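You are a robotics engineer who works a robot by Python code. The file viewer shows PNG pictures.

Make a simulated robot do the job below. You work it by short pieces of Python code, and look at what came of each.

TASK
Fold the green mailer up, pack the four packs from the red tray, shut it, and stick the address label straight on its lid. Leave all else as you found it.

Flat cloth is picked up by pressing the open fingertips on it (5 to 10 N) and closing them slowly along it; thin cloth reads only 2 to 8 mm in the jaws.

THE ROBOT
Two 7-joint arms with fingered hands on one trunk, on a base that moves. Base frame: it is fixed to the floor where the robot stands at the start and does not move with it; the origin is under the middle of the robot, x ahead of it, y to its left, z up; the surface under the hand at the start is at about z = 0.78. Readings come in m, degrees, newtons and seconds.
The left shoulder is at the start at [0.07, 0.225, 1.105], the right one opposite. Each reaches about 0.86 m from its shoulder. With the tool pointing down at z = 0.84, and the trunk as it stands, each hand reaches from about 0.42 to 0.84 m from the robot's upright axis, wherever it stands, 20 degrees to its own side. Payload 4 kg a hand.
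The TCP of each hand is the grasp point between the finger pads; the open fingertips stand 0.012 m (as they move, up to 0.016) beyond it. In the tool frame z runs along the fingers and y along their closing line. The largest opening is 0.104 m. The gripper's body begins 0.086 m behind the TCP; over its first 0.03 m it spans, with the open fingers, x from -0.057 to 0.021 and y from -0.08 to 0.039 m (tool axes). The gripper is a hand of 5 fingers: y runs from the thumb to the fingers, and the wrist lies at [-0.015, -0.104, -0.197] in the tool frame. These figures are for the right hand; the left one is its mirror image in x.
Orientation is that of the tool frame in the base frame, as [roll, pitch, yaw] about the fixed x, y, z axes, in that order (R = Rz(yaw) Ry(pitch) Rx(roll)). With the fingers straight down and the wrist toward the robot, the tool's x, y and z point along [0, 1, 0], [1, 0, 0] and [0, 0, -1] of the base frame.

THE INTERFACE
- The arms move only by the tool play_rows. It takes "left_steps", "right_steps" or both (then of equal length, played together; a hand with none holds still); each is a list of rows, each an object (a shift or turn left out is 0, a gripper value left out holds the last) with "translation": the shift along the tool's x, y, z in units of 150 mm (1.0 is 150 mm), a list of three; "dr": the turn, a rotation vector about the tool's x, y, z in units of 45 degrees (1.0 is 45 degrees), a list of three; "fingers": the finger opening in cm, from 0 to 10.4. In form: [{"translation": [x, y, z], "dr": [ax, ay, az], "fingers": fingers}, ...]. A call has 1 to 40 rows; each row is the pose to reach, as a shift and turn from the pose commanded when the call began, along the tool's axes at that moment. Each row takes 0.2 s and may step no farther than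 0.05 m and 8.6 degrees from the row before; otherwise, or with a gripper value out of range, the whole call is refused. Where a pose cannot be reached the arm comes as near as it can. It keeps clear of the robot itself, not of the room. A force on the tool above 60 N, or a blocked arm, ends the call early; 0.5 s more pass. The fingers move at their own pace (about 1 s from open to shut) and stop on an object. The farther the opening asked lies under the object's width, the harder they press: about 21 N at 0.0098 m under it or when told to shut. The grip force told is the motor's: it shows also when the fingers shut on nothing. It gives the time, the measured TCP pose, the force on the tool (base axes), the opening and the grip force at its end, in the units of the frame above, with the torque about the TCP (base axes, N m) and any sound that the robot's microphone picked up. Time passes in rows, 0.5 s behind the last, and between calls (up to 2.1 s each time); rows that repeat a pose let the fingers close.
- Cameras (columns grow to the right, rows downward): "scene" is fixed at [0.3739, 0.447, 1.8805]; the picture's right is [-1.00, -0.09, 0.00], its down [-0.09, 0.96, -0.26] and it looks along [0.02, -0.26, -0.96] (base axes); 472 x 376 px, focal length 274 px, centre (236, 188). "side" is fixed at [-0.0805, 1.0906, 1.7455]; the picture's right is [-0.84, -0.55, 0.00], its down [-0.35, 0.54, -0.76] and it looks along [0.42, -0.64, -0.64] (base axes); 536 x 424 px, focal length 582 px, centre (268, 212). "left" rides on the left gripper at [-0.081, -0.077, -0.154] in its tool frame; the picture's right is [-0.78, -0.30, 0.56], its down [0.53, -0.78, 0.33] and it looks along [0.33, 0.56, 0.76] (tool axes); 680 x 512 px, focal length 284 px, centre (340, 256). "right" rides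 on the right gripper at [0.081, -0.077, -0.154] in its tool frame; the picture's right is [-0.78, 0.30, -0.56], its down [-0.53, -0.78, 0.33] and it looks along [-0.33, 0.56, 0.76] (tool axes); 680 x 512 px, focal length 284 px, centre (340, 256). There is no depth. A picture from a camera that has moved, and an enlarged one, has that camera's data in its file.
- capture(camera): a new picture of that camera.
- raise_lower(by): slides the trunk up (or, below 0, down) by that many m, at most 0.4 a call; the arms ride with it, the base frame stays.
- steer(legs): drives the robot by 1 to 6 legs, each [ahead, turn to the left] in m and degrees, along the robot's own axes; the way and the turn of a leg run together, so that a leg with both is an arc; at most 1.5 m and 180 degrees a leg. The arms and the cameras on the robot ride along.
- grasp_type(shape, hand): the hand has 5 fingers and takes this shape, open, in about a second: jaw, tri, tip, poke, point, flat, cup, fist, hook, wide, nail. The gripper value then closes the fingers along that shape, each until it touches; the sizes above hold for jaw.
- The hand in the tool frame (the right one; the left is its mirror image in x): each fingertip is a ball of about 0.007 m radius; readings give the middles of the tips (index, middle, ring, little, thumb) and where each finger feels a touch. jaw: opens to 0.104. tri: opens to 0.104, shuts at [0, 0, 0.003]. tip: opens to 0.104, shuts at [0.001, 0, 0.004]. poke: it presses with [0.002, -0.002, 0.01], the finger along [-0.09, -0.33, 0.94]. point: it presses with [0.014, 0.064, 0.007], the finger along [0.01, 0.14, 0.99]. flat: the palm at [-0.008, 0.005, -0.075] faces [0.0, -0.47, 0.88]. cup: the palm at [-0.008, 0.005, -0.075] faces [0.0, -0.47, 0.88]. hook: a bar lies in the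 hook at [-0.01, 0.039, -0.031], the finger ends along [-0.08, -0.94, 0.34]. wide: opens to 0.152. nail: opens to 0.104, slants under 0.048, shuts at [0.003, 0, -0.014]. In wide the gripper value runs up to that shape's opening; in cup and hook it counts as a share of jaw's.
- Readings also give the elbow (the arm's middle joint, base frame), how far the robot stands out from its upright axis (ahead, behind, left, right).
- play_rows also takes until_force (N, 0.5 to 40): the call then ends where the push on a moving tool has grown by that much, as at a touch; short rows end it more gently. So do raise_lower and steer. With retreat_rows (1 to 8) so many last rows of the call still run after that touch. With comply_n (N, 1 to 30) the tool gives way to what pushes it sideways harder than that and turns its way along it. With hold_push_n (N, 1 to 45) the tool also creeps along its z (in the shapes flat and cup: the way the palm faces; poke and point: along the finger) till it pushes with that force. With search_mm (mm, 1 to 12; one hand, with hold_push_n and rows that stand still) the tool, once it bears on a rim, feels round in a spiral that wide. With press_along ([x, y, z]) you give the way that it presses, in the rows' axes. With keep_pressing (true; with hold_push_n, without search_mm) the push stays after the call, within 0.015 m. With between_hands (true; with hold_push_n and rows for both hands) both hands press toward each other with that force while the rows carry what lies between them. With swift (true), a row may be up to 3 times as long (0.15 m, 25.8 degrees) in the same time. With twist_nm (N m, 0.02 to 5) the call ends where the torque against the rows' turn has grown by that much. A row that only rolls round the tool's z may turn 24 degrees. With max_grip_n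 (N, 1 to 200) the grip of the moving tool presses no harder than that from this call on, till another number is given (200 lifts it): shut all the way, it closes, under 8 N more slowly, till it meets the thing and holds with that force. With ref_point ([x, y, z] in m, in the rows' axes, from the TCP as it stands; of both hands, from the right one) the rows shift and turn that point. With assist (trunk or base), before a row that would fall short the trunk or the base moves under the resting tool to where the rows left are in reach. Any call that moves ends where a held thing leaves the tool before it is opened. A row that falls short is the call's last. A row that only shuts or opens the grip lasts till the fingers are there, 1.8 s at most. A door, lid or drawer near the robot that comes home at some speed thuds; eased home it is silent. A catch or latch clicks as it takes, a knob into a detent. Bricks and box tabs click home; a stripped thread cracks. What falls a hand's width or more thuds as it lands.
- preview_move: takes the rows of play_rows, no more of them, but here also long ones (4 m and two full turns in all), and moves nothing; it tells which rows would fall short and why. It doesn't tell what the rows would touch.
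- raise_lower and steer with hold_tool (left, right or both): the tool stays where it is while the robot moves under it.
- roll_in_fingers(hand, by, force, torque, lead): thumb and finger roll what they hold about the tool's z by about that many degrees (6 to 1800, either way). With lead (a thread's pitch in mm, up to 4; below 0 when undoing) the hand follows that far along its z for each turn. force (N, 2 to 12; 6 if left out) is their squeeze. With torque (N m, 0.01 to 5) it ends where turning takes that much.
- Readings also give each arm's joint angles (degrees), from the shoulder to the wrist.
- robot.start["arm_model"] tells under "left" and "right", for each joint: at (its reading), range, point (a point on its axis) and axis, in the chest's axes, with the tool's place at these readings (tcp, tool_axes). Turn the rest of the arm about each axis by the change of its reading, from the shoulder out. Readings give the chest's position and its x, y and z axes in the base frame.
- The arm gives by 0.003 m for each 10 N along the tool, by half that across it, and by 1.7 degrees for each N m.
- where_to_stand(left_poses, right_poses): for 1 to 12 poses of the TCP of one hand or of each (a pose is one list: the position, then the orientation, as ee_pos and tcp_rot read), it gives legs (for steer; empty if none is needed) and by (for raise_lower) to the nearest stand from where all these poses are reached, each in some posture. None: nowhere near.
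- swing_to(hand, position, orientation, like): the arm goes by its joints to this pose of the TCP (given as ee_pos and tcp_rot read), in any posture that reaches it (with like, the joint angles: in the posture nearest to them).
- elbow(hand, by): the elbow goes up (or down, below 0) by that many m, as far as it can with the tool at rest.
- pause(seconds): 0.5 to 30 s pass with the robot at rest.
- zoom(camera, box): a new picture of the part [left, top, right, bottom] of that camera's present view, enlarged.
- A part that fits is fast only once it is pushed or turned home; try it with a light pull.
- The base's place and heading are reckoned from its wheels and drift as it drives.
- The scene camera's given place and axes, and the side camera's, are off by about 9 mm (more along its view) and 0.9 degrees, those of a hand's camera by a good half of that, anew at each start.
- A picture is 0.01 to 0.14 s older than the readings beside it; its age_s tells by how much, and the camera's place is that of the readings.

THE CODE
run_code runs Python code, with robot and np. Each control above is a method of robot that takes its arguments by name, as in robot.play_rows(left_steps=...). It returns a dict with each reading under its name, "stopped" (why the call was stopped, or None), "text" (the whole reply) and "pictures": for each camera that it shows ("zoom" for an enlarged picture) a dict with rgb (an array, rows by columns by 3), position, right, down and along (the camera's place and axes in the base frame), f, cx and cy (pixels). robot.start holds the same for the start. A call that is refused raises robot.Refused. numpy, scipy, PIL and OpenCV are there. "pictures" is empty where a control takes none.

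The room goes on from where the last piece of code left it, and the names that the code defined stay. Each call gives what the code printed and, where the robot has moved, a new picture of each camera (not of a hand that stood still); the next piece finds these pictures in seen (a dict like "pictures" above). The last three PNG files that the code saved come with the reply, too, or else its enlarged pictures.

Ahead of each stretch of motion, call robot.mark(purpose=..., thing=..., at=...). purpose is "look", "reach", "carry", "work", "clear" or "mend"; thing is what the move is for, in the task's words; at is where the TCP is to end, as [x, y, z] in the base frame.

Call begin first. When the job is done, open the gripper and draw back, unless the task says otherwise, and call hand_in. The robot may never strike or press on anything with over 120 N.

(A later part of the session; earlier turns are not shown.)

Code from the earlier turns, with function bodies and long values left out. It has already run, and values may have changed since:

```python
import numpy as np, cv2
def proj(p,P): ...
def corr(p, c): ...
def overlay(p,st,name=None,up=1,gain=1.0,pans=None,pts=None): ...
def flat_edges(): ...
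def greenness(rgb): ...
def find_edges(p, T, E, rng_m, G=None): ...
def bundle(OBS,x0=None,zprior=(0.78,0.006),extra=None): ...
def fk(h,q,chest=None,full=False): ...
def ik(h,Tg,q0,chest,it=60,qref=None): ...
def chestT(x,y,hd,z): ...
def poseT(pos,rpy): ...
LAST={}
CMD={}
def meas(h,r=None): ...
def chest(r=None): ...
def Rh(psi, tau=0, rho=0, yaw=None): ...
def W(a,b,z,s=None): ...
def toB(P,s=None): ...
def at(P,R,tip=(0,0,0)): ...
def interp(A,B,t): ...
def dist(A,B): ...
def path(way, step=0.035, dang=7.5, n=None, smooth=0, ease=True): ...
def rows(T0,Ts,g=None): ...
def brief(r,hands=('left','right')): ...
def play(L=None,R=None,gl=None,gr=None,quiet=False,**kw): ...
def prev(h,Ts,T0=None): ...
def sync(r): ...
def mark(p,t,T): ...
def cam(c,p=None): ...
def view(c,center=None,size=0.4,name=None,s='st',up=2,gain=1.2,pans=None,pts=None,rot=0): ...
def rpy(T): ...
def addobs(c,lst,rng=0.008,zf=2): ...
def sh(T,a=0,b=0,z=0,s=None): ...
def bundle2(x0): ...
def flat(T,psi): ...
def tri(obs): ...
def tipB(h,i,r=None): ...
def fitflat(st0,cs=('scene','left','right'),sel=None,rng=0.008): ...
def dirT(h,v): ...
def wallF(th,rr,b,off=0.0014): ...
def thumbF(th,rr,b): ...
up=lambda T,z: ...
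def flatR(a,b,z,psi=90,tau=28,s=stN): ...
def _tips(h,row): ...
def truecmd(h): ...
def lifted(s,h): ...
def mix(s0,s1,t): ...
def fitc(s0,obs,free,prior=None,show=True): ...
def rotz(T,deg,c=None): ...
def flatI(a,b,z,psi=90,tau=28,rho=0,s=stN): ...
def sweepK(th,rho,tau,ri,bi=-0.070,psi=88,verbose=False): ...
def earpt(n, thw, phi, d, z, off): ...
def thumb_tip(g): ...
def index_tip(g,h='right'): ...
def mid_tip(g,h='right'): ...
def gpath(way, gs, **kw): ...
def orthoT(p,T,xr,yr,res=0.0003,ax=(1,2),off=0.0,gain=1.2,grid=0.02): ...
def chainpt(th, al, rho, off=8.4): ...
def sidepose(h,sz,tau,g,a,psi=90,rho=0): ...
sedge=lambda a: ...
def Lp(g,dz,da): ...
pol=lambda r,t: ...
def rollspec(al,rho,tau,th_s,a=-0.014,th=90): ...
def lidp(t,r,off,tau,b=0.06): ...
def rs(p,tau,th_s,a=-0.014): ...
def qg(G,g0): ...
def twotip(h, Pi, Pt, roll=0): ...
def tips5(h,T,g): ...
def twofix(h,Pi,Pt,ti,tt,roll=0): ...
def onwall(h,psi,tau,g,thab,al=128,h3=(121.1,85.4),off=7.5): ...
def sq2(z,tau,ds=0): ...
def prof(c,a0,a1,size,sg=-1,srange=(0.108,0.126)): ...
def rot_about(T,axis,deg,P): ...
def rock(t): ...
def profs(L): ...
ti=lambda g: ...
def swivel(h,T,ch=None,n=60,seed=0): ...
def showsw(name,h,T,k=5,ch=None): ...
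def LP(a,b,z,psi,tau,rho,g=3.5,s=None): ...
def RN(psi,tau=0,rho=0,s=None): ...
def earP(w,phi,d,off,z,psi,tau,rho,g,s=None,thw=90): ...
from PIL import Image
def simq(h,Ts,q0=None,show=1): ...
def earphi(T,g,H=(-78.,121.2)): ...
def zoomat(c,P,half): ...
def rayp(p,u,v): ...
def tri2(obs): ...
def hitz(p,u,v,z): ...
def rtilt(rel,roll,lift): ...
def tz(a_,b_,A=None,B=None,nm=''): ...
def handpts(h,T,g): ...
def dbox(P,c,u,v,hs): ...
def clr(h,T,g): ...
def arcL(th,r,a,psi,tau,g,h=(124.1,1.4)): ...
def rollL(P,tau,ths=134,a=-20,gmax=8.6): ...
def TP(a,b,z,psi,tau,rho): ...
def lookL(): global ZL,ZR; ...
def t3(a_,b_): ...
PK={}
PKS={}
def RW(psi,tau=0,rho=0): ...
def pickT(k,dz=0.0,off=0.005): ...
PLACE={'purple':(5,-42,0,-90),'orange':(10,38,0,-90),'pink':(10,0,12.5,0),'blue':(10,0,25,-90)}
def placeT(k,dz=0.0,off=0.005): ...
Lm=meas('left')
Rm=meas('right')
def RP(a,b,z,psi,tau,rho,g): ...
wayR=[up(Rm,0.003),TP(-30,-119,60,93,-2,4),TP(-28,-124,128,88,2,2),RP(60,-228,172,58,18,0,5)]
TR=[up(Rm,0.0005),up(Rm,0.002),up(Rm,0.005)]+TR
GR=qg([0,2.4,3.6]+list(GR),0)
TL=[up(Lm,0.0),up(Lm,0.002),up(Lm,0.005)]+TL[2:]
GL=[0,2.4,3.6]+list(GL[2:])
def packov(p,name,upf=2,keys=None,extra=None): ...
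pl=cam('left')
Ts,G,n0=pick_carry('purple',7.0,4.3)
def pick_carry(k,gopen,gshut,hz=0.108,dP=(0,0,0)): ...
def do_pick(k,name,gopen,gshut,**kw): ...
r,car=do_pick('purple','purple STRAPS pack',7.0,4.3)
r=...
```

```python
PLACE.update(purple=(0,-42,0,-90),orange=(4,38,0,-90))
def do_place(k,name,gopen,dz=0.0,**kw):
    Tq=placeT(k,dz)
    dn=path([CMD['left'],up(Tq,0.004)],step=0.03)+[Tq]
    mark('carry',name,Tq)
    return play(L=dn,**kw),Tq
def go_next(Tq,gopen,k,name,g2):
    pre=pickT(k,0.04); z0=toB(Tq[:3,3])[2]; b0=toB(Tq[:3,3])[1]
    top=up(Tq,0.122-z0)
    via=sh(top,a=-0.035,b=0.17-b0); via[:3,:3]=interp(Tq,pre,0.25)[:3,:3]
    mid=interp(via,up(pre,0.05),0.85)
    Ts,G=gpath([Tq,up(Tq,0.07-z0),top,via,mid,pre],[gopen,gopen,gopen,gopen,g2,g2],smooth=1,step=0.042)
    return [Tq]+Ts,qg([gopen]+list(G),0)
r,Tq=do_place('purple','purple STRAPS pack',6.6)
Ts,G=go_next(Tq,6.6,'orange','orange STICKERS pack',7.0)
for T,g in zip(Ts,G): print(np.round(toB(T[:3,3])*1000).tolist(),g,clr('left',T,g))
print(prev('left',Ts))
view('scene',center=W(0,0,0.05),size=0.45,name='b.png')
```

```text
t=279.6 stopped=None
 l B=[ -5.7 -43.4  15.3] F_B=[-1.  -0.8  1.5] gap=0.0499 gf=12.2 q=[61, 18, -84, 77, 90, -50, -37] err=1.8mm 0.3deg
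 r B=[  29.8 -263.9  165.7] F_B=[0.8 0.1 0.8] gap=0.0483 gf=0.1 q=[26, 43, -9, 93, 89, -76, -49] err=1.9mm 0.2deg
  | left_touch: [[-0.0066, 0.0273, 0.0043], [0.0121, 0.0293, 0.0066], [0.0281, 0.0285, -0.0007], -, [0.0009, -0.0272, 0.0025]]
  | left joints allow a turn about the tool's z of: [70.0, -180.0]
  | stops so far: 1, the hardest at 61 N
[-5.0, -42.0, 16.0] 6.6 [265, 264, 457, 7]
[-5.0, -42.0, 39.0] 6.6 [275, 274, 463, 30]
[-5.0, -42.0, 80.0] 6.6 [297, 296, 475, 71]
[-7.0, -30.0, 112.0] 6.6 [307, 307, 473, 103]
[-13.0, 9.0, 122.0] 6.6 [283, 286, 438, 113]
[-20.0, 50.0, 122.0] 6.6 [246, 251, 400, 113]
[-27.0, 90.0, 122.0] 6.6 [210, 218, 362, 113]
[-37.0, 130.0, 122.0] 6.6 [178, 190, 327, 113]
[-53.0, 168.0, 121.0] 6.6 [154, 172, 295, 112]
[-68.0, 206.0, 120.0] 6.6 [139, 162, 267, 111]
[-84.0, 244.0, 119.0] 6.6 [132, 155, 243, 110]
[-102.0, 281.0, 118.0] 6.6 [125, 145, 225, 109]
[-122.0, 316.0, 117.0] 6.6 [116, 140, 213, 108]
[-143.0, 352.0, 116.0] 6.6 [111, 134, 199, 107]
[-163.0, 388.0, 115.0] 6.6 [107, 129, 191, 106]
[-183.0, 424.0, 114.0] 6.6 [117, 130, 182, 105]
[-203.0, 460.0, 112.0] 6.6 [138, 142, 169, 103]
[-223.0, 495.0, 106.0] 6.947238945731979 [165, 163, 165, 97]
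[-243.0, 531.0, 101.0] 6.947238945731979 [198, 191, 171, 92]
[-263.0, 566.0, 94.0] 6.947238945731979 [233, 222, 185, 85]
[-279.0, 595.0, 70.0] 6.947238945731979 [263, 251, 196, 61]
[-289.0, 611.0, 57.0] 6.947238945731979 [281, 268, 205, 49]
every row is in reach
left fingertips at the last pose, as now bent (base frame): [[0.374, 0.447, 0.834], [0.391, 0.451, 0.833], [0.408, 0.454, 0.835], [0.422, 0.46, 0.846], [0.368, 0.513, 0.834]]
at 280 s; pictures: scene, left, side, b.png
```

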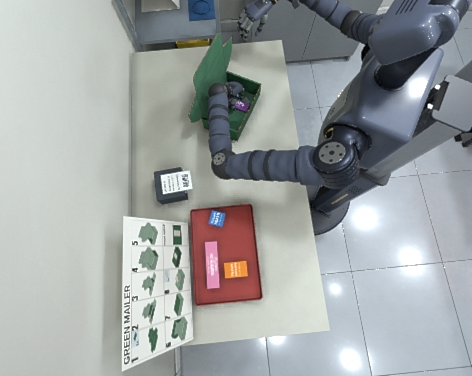

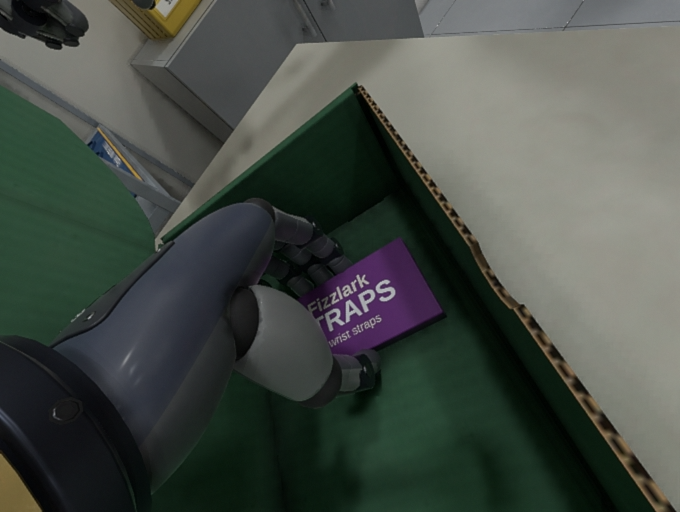

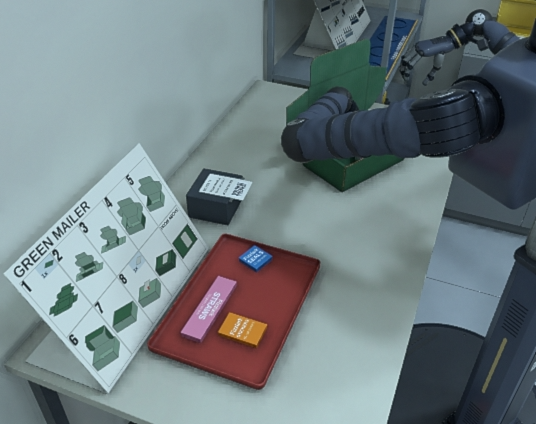

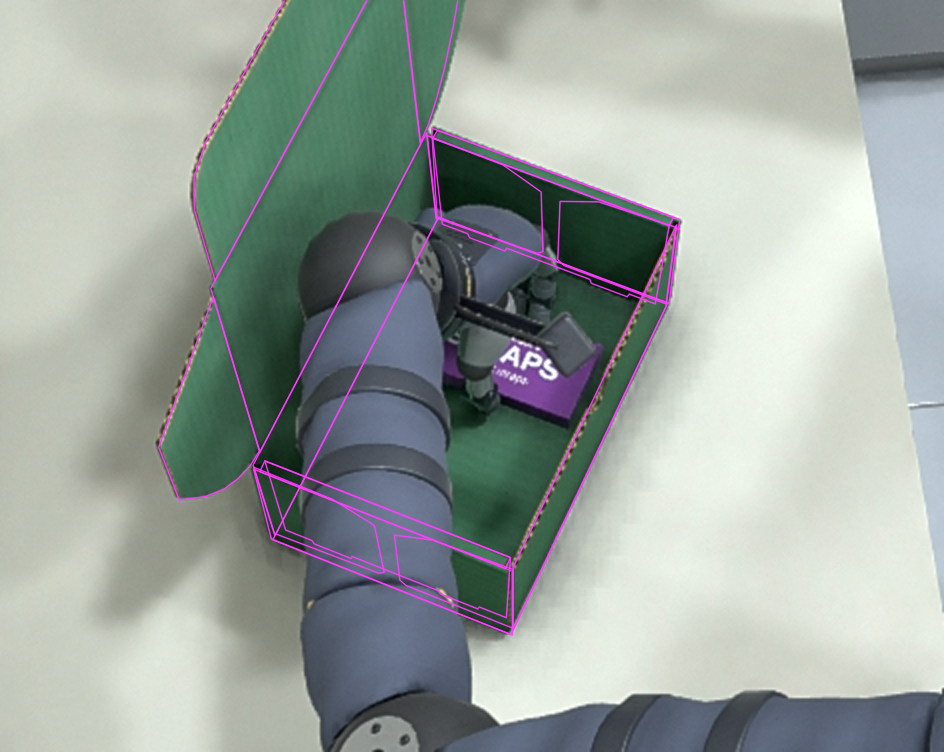

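```python
def release_and_pick(Tq,gopen,k,name,g2,gshut):
    Tp=pickT(k); z0=toB(Tq[:3,3])[2]; b0=toB(Tq[:3,3])[1]
    top=up(Tq,0.122-z0)
    via=sh(top,a=-0.035,b=0.17-b0); via[:3,:3]=interp(Tq,Tp,0.25)[:3,:3]
    mid=interp(via,up(Tp,0.09),0.85)
    Ts,G=gpath([Tq,up(Tq,0.07-z0),top,via,mid,up(Tp,0.04),up(Tp,0.012)],[gopen,gopen,gopen,gopen,g2,g2,g2],smooth=1,step=0.042)
    Ts=[Tq]+Ts+[up(Tp,0.003),Tp]; G=qg([gopen]+list(G)+[g2,g2],0)
    return Ts+[Tp]*2,list(G)+[gshut]*2,Tp
def carry_place(k,name,dz=0.0):
    Tp=CMD['left']; Tq=placeT(k,dz); a,b,z,psi=PLACE[k]
    over=up(Tq,0.118-toB(Tq[:3,3])[2])
    via=sh(up(over,0.01),a=-0.035,b=0.17-b/1000); via[:3,:3]=interp(Tp,Tq,0.8)[:3,:3]
    lift=up(Tp,0.075)
    Ts=[up(Tp,0.006)]+path([up(Tp,0.006),up(Tp,0.03),interp(lift,via,0.12),via,over,up(Tq,0.05),up(Tq,0.012)],step=0.04,smooth=1)+[up(Tq,0.004),Tq]
    return Ts,Tq
Ts,G,Tp=release_and_pick(Tq,6.6,'orange','orange STICKERS pack',7.0,4.4)
mark('reach','orange STICKERS pack',Tp)
r=play(L=Ts,gl=G,max_grip_n=12)
Ts,Tq=carry_place('orange','orange STICKERS pack')
for T in Ts[-12:]: print(np.round(toB(T[:3,3])*1000).tolist())
view('scene',center=W(0,0,0.03),size=0.4,name='b.png')
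```

```text
t=286.7 stopped=None
 l B=[-287.1  610.2   17.3] F_B=[-0.3  0.6  1.5] gap=0.0506 gf=12.0 q=[71, 107, -124, 80, 155, -59, -124] err=1.9mm 0.4deg
 r B=[  30.  -264.1  165.5] F_B=[ 0.1 -0.1  0. ] gap=0.0483 gf=0.0 q=[26, 43, -9, 93, 89, -76, -49] err=2.1mm 0.2deg
  | left_mean force: [0.34, 0.04, 2.41]
  | left_touch: [[-0.0066, 0.0282, 0.004], [0.0133, 0.0301, 0.0071], [0.0273, 0.0285, 0.0004], -, [-0.0014, -0.0284, 0.0031]]
  | right_mean force: [0.2, 0.0, 0.22]
  | left joints allow a turn about the tool's z of: [100.0, -100.0]
  | stops so far: 1, the hardest at 61 N
[-90.0, 264.0, 120.0]
[-73.0, 230.0, 122.0]
[-56.0, 196.0, 123.0]
[-39.0, 162.0, 124.0]
[-25.0, 127.0, 125.0]
[-15.0, 91.0, 122.0]
[-6.0, 55.0, 113.0]
[-1.0, 38.0, 87.0]
[-1.0, 38.0, 49.0]
[-1.0, 38.0, 28.0]
[-1.0, 38.0, 20.0]
[-1.0, 38.0, 16.0]
at 287 s; pictures: scene, left, side, b.png
```

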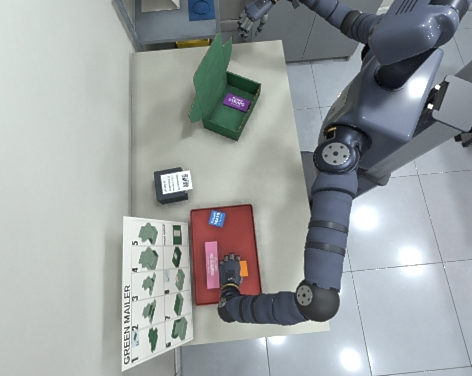

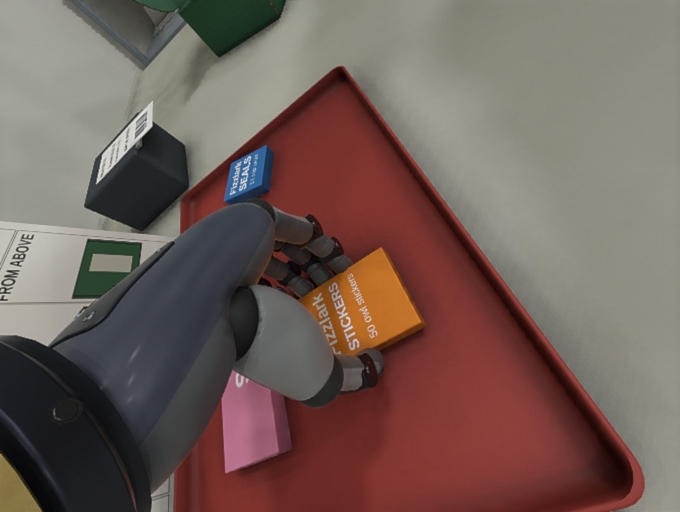

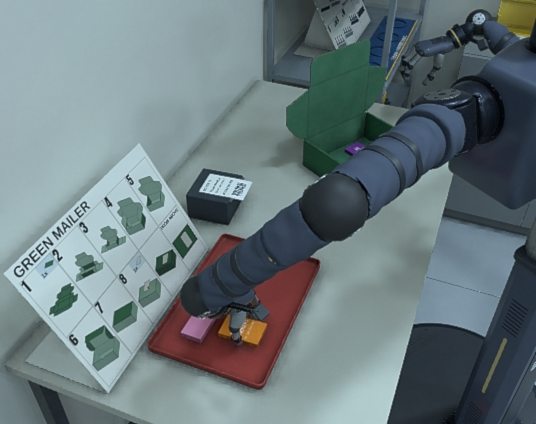

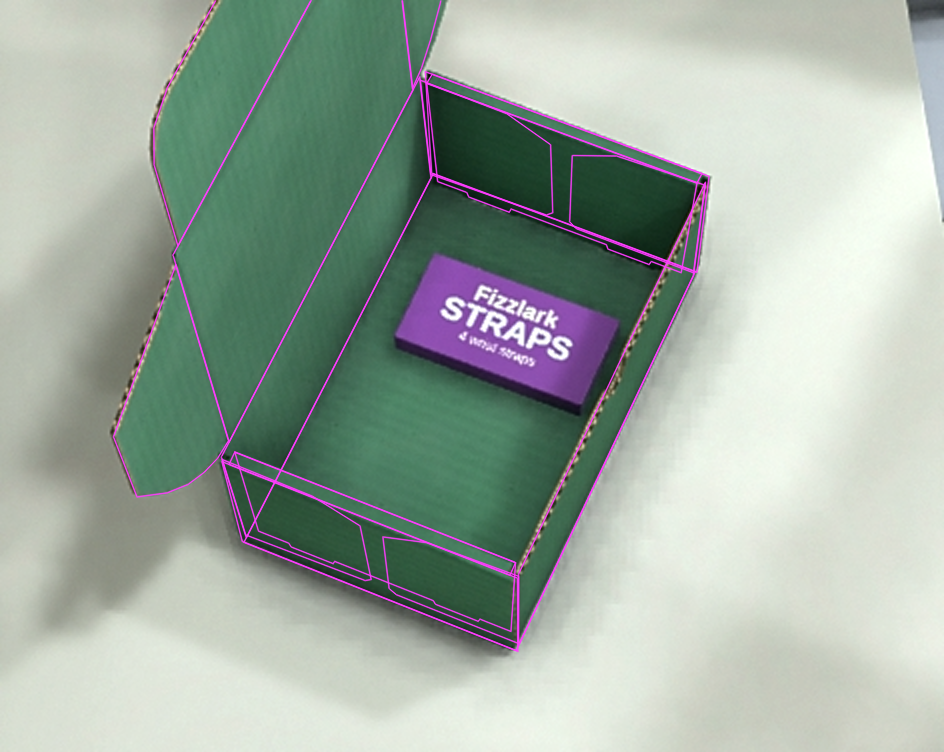

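```python
PLACE['orange']=(4,40,0,-90)
Ts,Tq=carry_place('orange','orange STICKERS pack',dz=0.0005)
mark('carry','orange STICKERS pack',Tq)
r=play(L=Ts)
Ts,G,Tp=release_and_pick(Tq,6.4,'pink','pink STRAWS pack',6.0,3.2)
for T,g in zip(Ts,G): print(np.round(toB(T[:3,3])*1000).tolist(),round(g,1),clr('left',T,g))
print(prev('left',Ts))
qs=simq('left',Ts,q0=LAST['r']['left_joint angles'],show=0); print(np.round(qs[-1]))
```

```text
t=291.6 stopped=None
 l B=[ 0.1 40.4 16.7] F_B=[ 1.  -0.1 -0.4] gap=0.0501 gf=12.0 q=[62, 30, -86, 83, 96, -50, -44] err=1.1mm 0.2deg
 r B=[  30.1 -263.8  165.6] F_B=[-0.2  0.5 -0.2] gap=0.0483 gf=0.0 q=[26, 43, -9, 93, 89, -76, -49] err=1.8mm 0.2deg
  | left_touch: [[-0.0065, 0.0275, 0.0043], [0.0114, 0.0279, 0.0038], [0.0271, 0.0272, 0.0002], -, [-0.0003, -0.0281, 0.0032]]
  | left joints allow a turn about the tool's z of: [130.0, -200.0]
  | stops so far: 1, the hardest at 61 N
[-1.0, 40.0, 17.0] 6.4 [194, 193, 379, 8]
[-1.0, 40.0, 39.0] 6.4 [207, 207, 385, 30]
[-1.0, 40.0, 81.0] 6.4 [235, 235, 397, 72]
[-4.0, 50.0, 113.0] 6.4 [241, 244, 395, 104]
[-13.0, 83.0, 122.0] 6.4 [215, 222, 367, 113]
[-21.0, 116.0, 122.0] 6.4 [191, 201, 339, 113]
[-31.0, 149.0, 122.0] 6.4 [169, 184, 314, 113]
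[-43.0, 186.0, 121.0] 6.4 [152, 170, 292, 112]
[-55.0, 223.0, 120.0] 6.4 [128, 135, 275, 111]
[-67.0, 259.0, 119.0] 6.4 [94, 108, 260, 110]
[-79.0, 297.0, 118.0] 6.4 [72, 93, 230, 109]
[-92.0, 336.0, 117.0] 6.4 [62, 82, 191, 108]
[-106.0, 374.0, 116.0] 6.4 [56, 71, 152, 107]
[-119.0, 412.0, 114.0] 6.4 [77, 74, 121, 105]
[-132.0, 451.0, 113.0] 6.4 [115, 102, 103, 104]
[-145.0, 489.0, 109.0] 6.1 [157, 140, 105, 100]
[-158.0, 527.0, 104.0] 6.1 [201, 181, 124, 95]
[-171.0, 565.0, 98.0] 6.1 [239, 224, 154, 89]
[-182.0, 599.0, 80.0] 6.1 [265, 252, 184, 71]
[-192.0, 628.0, 52.0] 6.1 [262, 257, 202, 43]
[-192.0, 629.0, 29.0] 6.1 [253, 247, 200, 21]
[-192.0, 629.0, 20.0] 6.1 [249, 243, 199, 12]
[-192.0, 629.0, 17.0] 6.1 [248, 242, 199, 9]
[-192.0, 629.0, 17.0] 3.2 [248, 242, 191, 9]
[-192.0, 629.0, 17.0] 3.2 [248, 242, 191, 9]
every row is in reach
left fingertips at the last pose, as now bent (base frame): [[0.505, 0.468, 0.794], [0.502, 0.484, 0.792], [0.498, 0.5, 0.795], [0.493, 0.517, 0.806], [0.439, 0.462, 0.794]]
[  87.  116. -130.  104.   39.  -16.   61.]
at 292 s; pictures: scene, left, side
```

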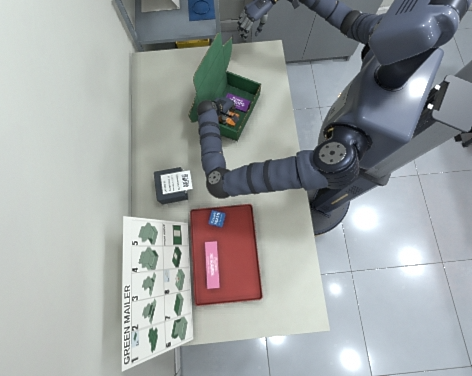

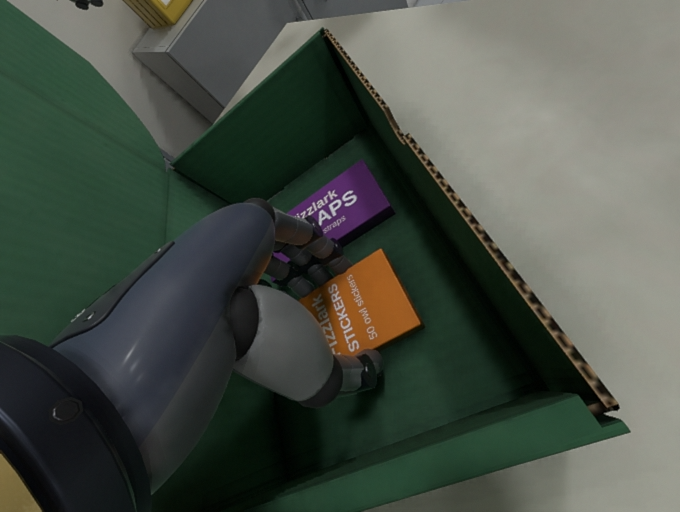

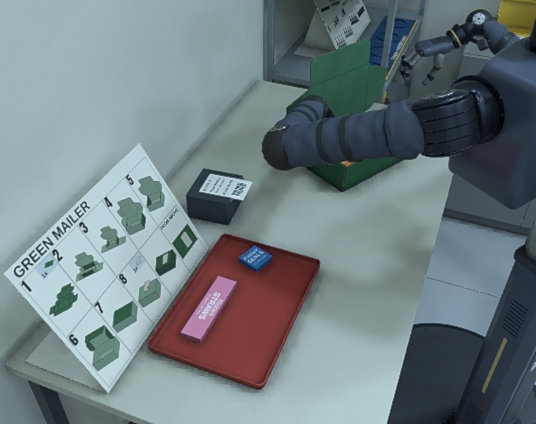

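```python
PLACE['pink']=(6,-2,12.5,0); PLACE['blue']=(6,-2,25,-90)
mark('reach','pink STRAWS pack',Tp)
r=play(L=Ts,gl=G,max_grip_n=12)
Ts,Tq=carry_place('pink','pink STRAWS pack',dz=0.0005)
for T in Ts: print(np.round(toB(T[:3,3])*1000).tolist(),clr('left',T,4.4),np.round(toB(T[:3,3]-T[:3,0]*0.08)*1000),np.round(toB(T[:3,3]+T[:3,0]*0.09)*1000))
print(prev('left',Ts))
view('scene',center=W(0,0,0.03),size=0.4,name='b.png')
```

```text
t=298.6 stopped=None
 l B=[-193.2  629.9   15.9] F_B=[ 0.7 -0.7  1.6] gap=0.0399 gf=12.0 q=[88, 117, -130, 104, 40, -16, 58] err=2.1mm 0.1deg
 r B=[  29.9 -263.9  165.8] F_B=[-0.6 -0.2 -0.4] gap=0.0483 gf=0.1 q=[26, 43, -9, 93, 89, -76, -49] err=1.9mm 0.2deg
  | left_mean force: [-0.04, 0.15, 0.98]
  | left_touch: [[-0.0061, 0.0216, 0.0044], [0.0135, 0.0228, 0.0062], [0.0273, 0.0205, 0.0001], -, [-0.0002, -0.0223, 0.0031]]
  | right_mean force: [-0.18, 0.08, -0.06]
  | left joints allow a turn about the tool's z of: [330.0, -150.0]
  | stops so far: 1, the hardest at 61 N
[-192.0, 629.0, 23.0] [251, 244, 194, 15] [-155.  559.   30.] [-235.  708.   16.]
[-192.0, 627.0, 44.0] [258, 252, 195, 35] [-154.  557.   51.] [-234.  706.   36.]
[-183.0, 602.0, 71.0] [257, 247, 185, 62] [-147.  531.   78.] [-223.  682.   64.]
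[-172.0, 570.0, 87.0] [233, 221, 168, 78] [-138.  498.   94.] [-210.  651.   80.]
[-159.0, 534.0, 94.0] [203, 194, 143, 85] [-127.  461.  101.] [-195.  616.   86.]
[-146.0, 498.0, 100.0] [175, 168, 125, 91] [-117.  424.  107.] [-180.  582.   92.]
[-134.0, 463.0, 105.0] [151, 137, 118, 96] [-106.  388.  112.] [-165.  547.   97.]
[-121.0, 426.0, 108.0] [118, 110, 120, 99] [-96. 351. 115.] [-149.  511.  100.]
[-108.0, 390.0, 111.0] [90, 92, 134, 102] [-86. 314. 118.] [-134.  476.  103.]
[-96.0, 354.0, 114.0] [73, 87, 157, 105] [-75. 277. 121.] [-118.  441.  106.]
[-83.0, 318.0, 116.0] [74, 95, 185, 107] [-65. 240. 123.] [-103.  405.  108.]
[-70.0, 281.0, 119.0] [83, 104, 217, 110] [-54. 203. 126.] [-88. 369. 111.]
[-58.0, 245.0, 121.0] [92, 114, 251, 112] [-45. 166. 128.] [-73. 333. 113.]
[-47.0, 208.0, 122.0] [109, 126, 286, 113] [-36. 129. 129.] [-59. 297. 115.]
[-35.0, 171.0, 124.0] [135, 145, 322, 115] [-27.  92. 131.] [-45. 260. 116.]
[-24.0, 135.0, 125.0] [167, 172, 359, 116] [-17.  55. 132.] [-32. 224. 117.]
[-15.0, 97.0, 124.0] [201, 203, 397, 115] [-10.  18. 131.] [-21. 187. 116.]
[-8.0, 60.0, 122.0] [237, 237, 434, 113] [ -5. -20. 129.] [-11. 149. 114.]
[0.0, 22.0, 117.0] [273, 271, 470, 108] [  1. -57. 124.] [ -1. 112. 109.]
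[6.0, -7.0, 101.0] [299, 297, 496, 92] [  6. -87. 108.] [ 6. 83. 93.]
[6.0, -7.0, 62.0] [290, 289, 486, 53] [  6. -87.  69.] [ 6. 83. 55.]
[6.0, -7.0, 41.0] [287, 286, 481, 32] [  6. -87.  48.] [ 6. 83. 33.]
[6.0, -7.0, 33.0] [286, 285, 480, 24] [  6. -87.  40.] [ 6. 83. 25.]
[6.0, -7.0, 29.0] [286, 285, 479, 20] [  6. -87.  36.] [ 6. 83. 21.]
every row is in reach
left fingertips at the last pose, as now bent (base frame): [[0.489, -0.212, 0.806], [0.494, -0.196, 0.804], [0.5, -0.18, 0.807], [0.503, -0.164, 0.817], [0.438, -0.191, 0.806]]
at 299 s; pictures: scene, left, side, b.png
```

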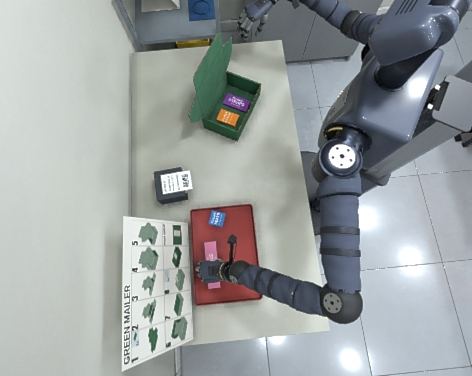

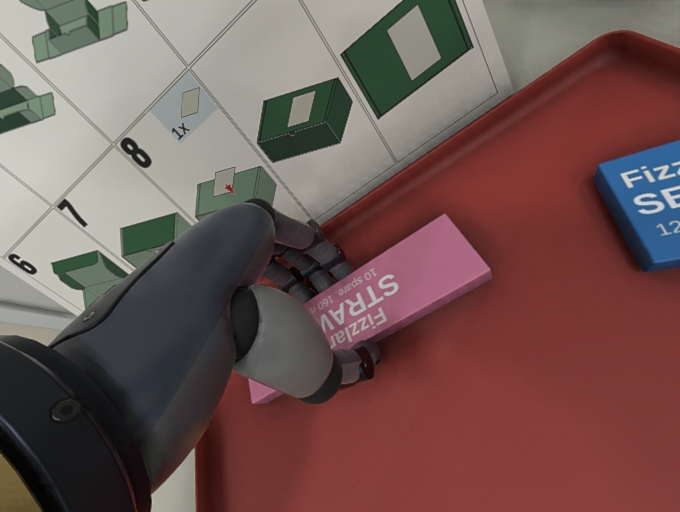

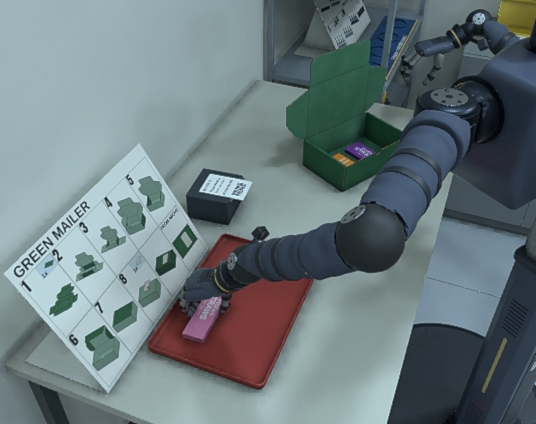

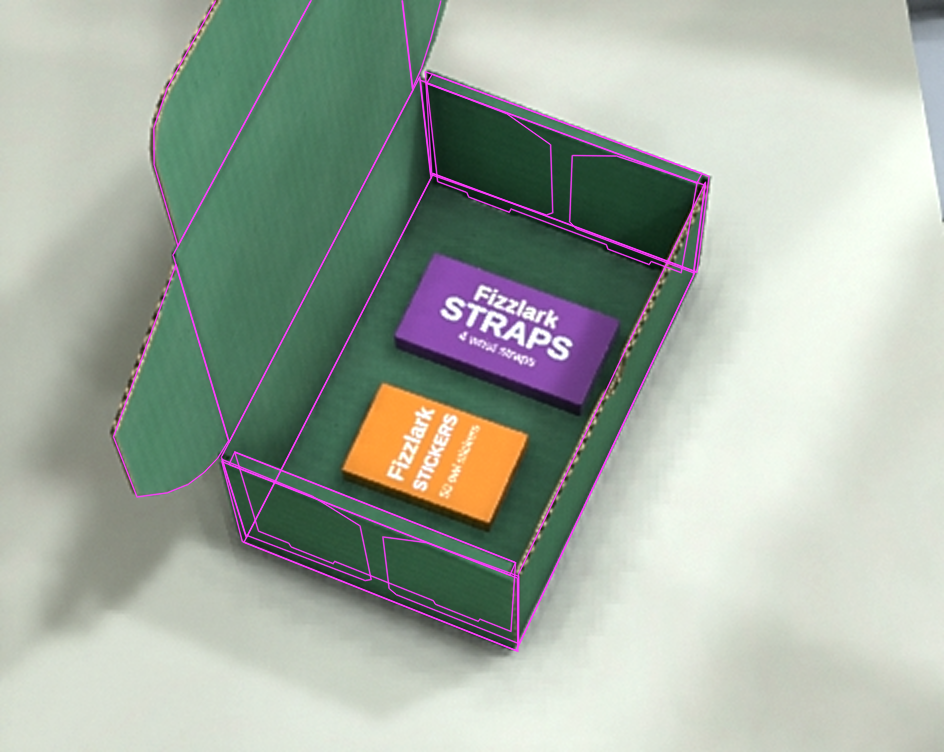

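```python
def carry_place(k,name,dz=0.0,hz=0.118):
    Tp=CMD['left']; Tq=placeT(k,dz); a,b,z,psi=PLACE[k]
    over=up(Tq,hz-toB(Tq[:3,3])[2])
    via=sh(up(over,0.006),a=-0.035,b=0.17-b/1000); via[:3,:3]=interp(Tp,Tq,0.8)[:3,:3]
    lift=up(Tp,0.075)
    Ts=[up(Tp,0.006)]+path([up(Tp,0.006),up(Tp,0.03),interp(lift,via,0.12),via,over,up(Tq,0.05),up(Tq,0.012)],step=0.04,smooth=1)+[up(Tq,0.004),Tq]
    return Ts,Tq
Ts,Tq=carry_place('pink','pink STRAWS pack',dz=-0.0005,hz=0.128)
mark('carry','pink STRAWS pack',Tq)
r=play(L=Ts)
view('scene',center=W(0,0,0.03),size=0.4,name='b.png')
Ts,G,Tp=release_and_pick(Tq,5.4,'blue','blue SEALS pack',7.0,4.3)
for T,g in zip(Ts,G): print(np.round(toB(T[:3,3])*1000).tolist(),round(g,1),clr('left',T,g))
print(prev('left',Ts))
qs=simq('left',Ts,q0=LAST['r']['left_joint angles'],show=0); print(np.round(qs[-1]))
```

```text
t=303.7 stopped=None
 l B=[ 5.8 -8.6 28.5] F_B=[ 0.4 -0.6  1.8] gap=0.0401 gf=11.9 q=[78, 16, -113, 101, 32, -70, 112] err=1.7mm 0.4deg
 r B=[  29.9 -263.7  165.8] F_B=[ 0.6 -0.  -0.5] gap=0.0483 gf=0.1 q=[26, 43, -9, 93, 89, -76, -49] err=1.7mm 0.2deg
  | left_touch: [[-0.0058, 0.0229, 0.0039], [0.0104, 0.022, 0.0031], [0.0268, 0.02, 0.0001], -, [0.0004, -0.0232, 0.0029]]
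  | left joints allow a turn about the tool's z of: [360.0, -110.0]
  | stops so far: 1, the hardest at 61 N
[6.0, -7.0, 28.0] 5.4 [286, 285, 479, 19]
[6.0, -7.0, 50.0] 5.4 [288, 287, 483, 41]
[6.0, -7.0, 90.0] 5.4 [296, 295, 493, 81]
[2.0, 12.0, 115.0] 5.4 [284, 281, 481, 106]
[-5.0, 50.0, 122.0] 5.4 [251, 249, 448, 113]
[-13.0, 89.0, 122.0] 5.4 [216, 215, 412, 113]
[-21.0, 127.0, 122.0] 5.4 [182, 183, 377, 113]
[-32.0, 165.0, 121.0] 5.4 [152, 155, 343, 112]
[-44.0, 203.0, 120.0] 5.4 [123, 130, 311, 111]
[-56.0, 240.0, 119.0] 5.8 [98, 110, 279, 110]
[-70.0, 275.0, 117.0] 5.8 [81, 99, 249, 108]
[-83.0, 310.0, 115.0] 6.3 [72, 94, 218, 106]
[-97.0, 345.0, 113.0] 6.3 [68, 89, 190, 104]
[-110.0, 380.0, 108.0] 6.7 [62, 84, 164, 99]
[-124.0, 414.0, 101.0] 6.7 [59, 78, 145, 92]
[-135.0, 445.0, 83.0] 6.7 [65, 75, 128, 74]
[-144.0, 466.0, 51.0] 6.7 [78, 81, 111, 42]
[-144.0, 466.0, 29.0] 6.7 [84, 79, 103, 21]
[-144.0, 466.0, 20.0] 6.7 [83, 77, 98, 12]
[-144.0, 466.0, 17.0] 6.7 [83, 76, 97, 9]
[-144.0, 466.0, 17.0] 4.3 [83, 76, 91, 9]
[-144.0, 466.0, 17.0] 4.3 [83, 76, 91, 9]
every row is in reach
left fingertips at the last pose, as now bent (base frame): [[0.458, 0.274, 0.794], [0.474, 0.27, 0.794], [0.492, 0.269, 0.795], [0.508, 0.268, 0.806], [0.471, 0.326, 0.794]]
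[ 105.   88. -145.   92.  137.  -53. -102.]
at 304 s; pictures: scene, left, side, b.png
```

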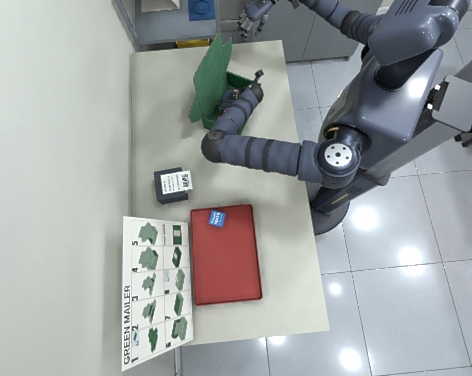

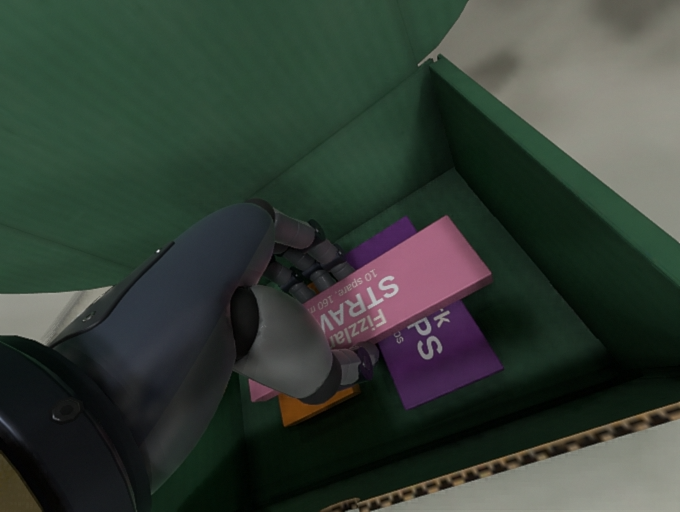

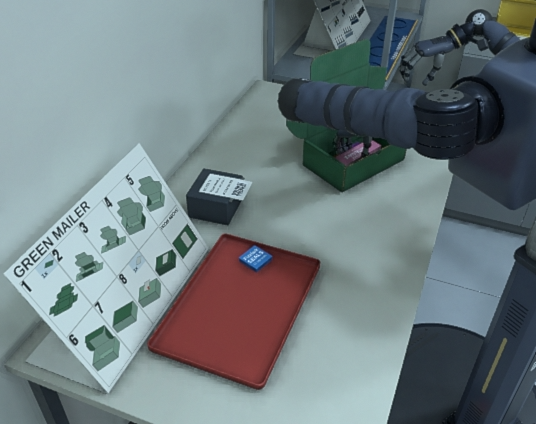

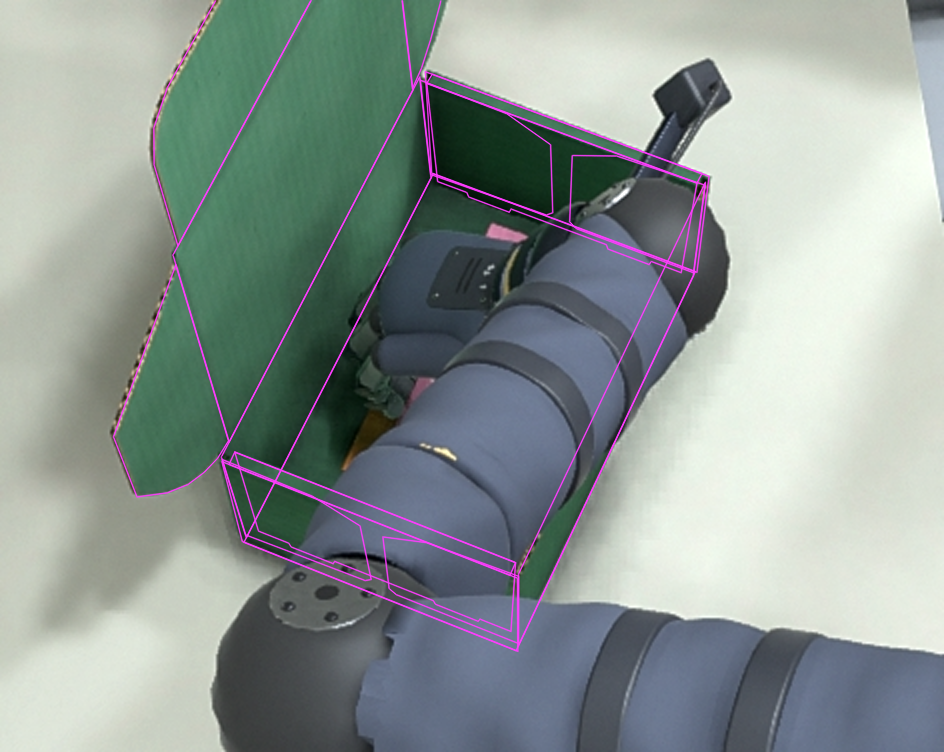

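```python
def pickT(k,dz=0.0,off=0.005):
    p=PKS[k]; psi={'pink':p['yaw'],'purple':p['yaw']-90,'orange':p['yaw']-90,'blue':p['yaw']}[k]
    R=RW(psi,0,-5); c=p['c'].copy(); c[2]=0.7975+dz
    x=R[:,0].copy(); x[2]=0; x/=np.linalg.norm(x)
    return at(c-x*(0.007 if k=='blue' else off),R)
Ts,G,Tp=release_and_pick(Tq,5.4,'blue','blue SEALS pack',7.0,4.3)
print([clr('left',T,g) for T,g in zip(Ts,G)][8:])
txt=prev('left',Ts); print(txt)
if txt.startswith('every'):
    mark('reach','blue SEALS pack',Tp)
    r=play(L=Ts,gl=G,max_grip_n=12)
    view('scene',center=W(0,0,0.03),size=0.4,name='b.png')
```

```text
[[101, 116, 282, 110], [81, 102, 244, 109], [72, 93, 208, 107], [62, 82, 173, 105], [65, 74, 142, 101], [84, 79, 115, 93], [110, 97, 95, 76], [131, 115, 77, 43], [136, 116, 66, 21], [138, 116, 63, 12], [139, 116, 62, 9], [146, 125, 74, 9], [146, 125, 74, 9]]
every row is in reach
left fingertips at the last pose, as now bent (base frame): [[0.497, 0.281, 0.794], [0.5, 0.297, 0.794], [0.501, 0.315, 0.795], [0.502, 0.331, 0.806], [0.444, 0.295, 0.794]]
t=309.9 stopped=None
 l B=[-136.   460.5   17. ] F_B=[ 0.4 -1.5  1.8] gap=0.0490 gf=11.7 q=[87, 104, -134, 122, 13, -28, 82] err=1.6mm 0.3deg
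 r B=[  30.  -264.   165.7] F_B=[ 0.2 -0.3  0.6] gap=0.0483 gf=0.1 q=[26, 43, -9, 93, 89, -76, -49] err=2.0mm 0.2deg
  | left_mean force: [-0.04, 0.06, 1.77]
  | left_touch: [[-0.0058, 0.0277, 0.0034], [0.0126, 0.029, 0.007], [0.0269, 0.0278, 0.0002], -, [0.0003, -0.0267, 0.0026]]
  | right_mean force: [-0.16, 0.16, 0.2]
  | left joints allow a turn about the tool's z of: [20.0, -110.0]
  | stops so far: 1, the hardest at 61 N
at 310 s; pictures: scene, left, side, b.png
```

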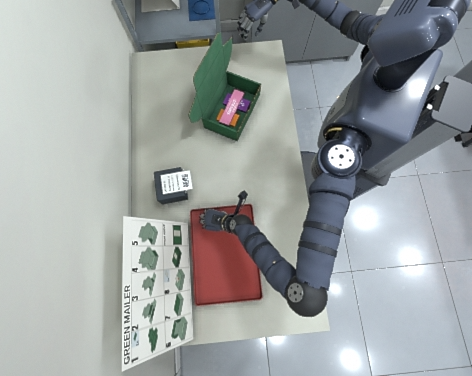

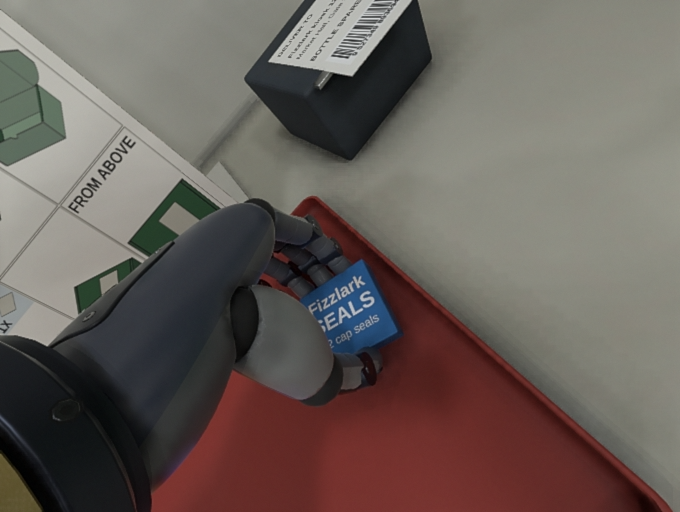

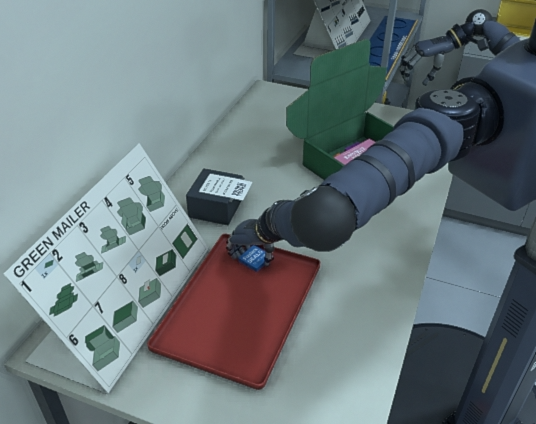

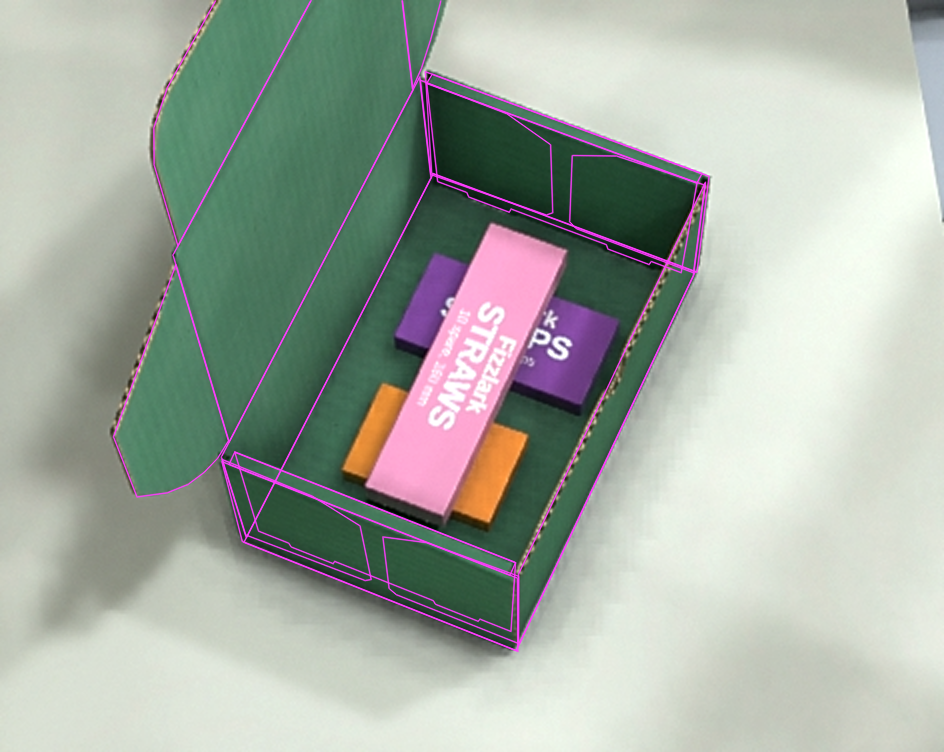

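```python
PLACE['blue']=(5,20,24,-90)
def placeT(k,dz=0.0,off=0.005):
    a,b,z,psi=PLACE[k]; R=Rh(psi,0,-5); c=W(a/1000,b/1000,(2.7+z+13.5)/1000+dz)
    x=R[:,0].copy(); x[2]=0; x/=np.linalg.norm(x)
    return at(c-x*(0.007 if k=='blue' else off),R)
Ts,Tq=carry_place('blue','blue SEALS pack',dz=0.0005,hz=0.122)
for T in Ts: print(np.round(toB(T[:3,3])*1000).tolist(),clr('left',T,5.5))
txt=prev('left',Ts); print(txt)
qs=simq('left',Ts,q0=LAST['r']['left_joint angles'],show=0); print(np.round(qs[-1]))
if txt.startswith('every'):
    mark('carry','blue SEALS pack',Tq)
    r=play(L=Ts)
    view('scene',center=W(0,0,0.08),size=0.5,name='b.png')
```

```text
[-138.0, 460.0, 23.0] [141, 121, 70, 15]
[-137.0, 459.0, 44.0] [135, 119, 79, 35]
[-130.0, 440.0, 77.0] [111, 99, 95, 68]
[-122.0, 414.0, 90.0] [84, 78, 109, 81]
[-112.0, 388.0, 97.0] [61, 67, 129, 88]
[-103.0, 361.0, 105.0] [52, 71, 156, 96]
[-94.0, 335.0, 108.0] [58, 80, 184, 99]
[-85.0, 309.0, 111.0] [67, 89, 214, 102]
[-76.0, 282.0, 114.0] [77, 99, 244, 105]
[-67.0, 256.0, 117.0] [97, 111, 261, 108]
[-57.0, 229.0, 121.0] [124, 133, 268, 112]
[-48.0, 196.0, 123.0] [148, 163, 283, 114]
[-38.0, 163.0, 125.0] [163, 178, 303, 116]
[-28.0, 131.0, 126.0] [183, 194, 327, 117]
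[-19.0, 93.0, 125.0] [213, 220, 359, 116]
[-10.0, 55.0, 123.0] [244, 247, 394, 114]
[-2.0, 20.0, 113.0] [272, 271, 425, 104]
[-2.0, 20.0, 74.0] [245, 244, 414, 65]
[-2.0, 20.0, 53.0] [231, 231, 408, 44]
[-2.0, 20.0, 45.0] [226, 226, 405, 36]
[-2.0, 20.0, 41.0] [224, 223, 404, 32]
every row is in reach
left fingertips at the last pose, as now bent (base frame): [[0.45, -0.199, 0.817], [0.466, -0.205, 0.816], [0.482, -0.209, 0.818], [0.499, -0.212, 0.829], [0.475, -0.139, 0.818]]
[ 70.  29. -94.  85. 101. -47. -40.]
t=314.4 stopped=None
 l B=[-3.3 19.5 42.5] F_B=[-0.1  0.2  3.2] gap=0.0487 gf=12.1 q=[68, 29, -92, 85, 100, -47, -40] err=2.3mm 0.5deg
 r B=[  29.7 -263.6  166. ] F_B=[-0.   0.4  0.3] gap=0.0483 gf=0.1 q=[26, 43, -9, 93, 89, -76, -49] err=1.7mm 0.2deg
  | left_touch: [[-0.006, 0.0277, 0.0043], [0.012, 0.0297, 0.0075], [0.0272, 0.0277, 0.0], -, [0.0018, -0.0268, 0.0031]]
  | left joints allow a turn about the tool's z of: [130.0, -200.0]
  | stops so far: 1, the hardest at 61 N
at 314 s; pictures: scene, left, side, b.png
```

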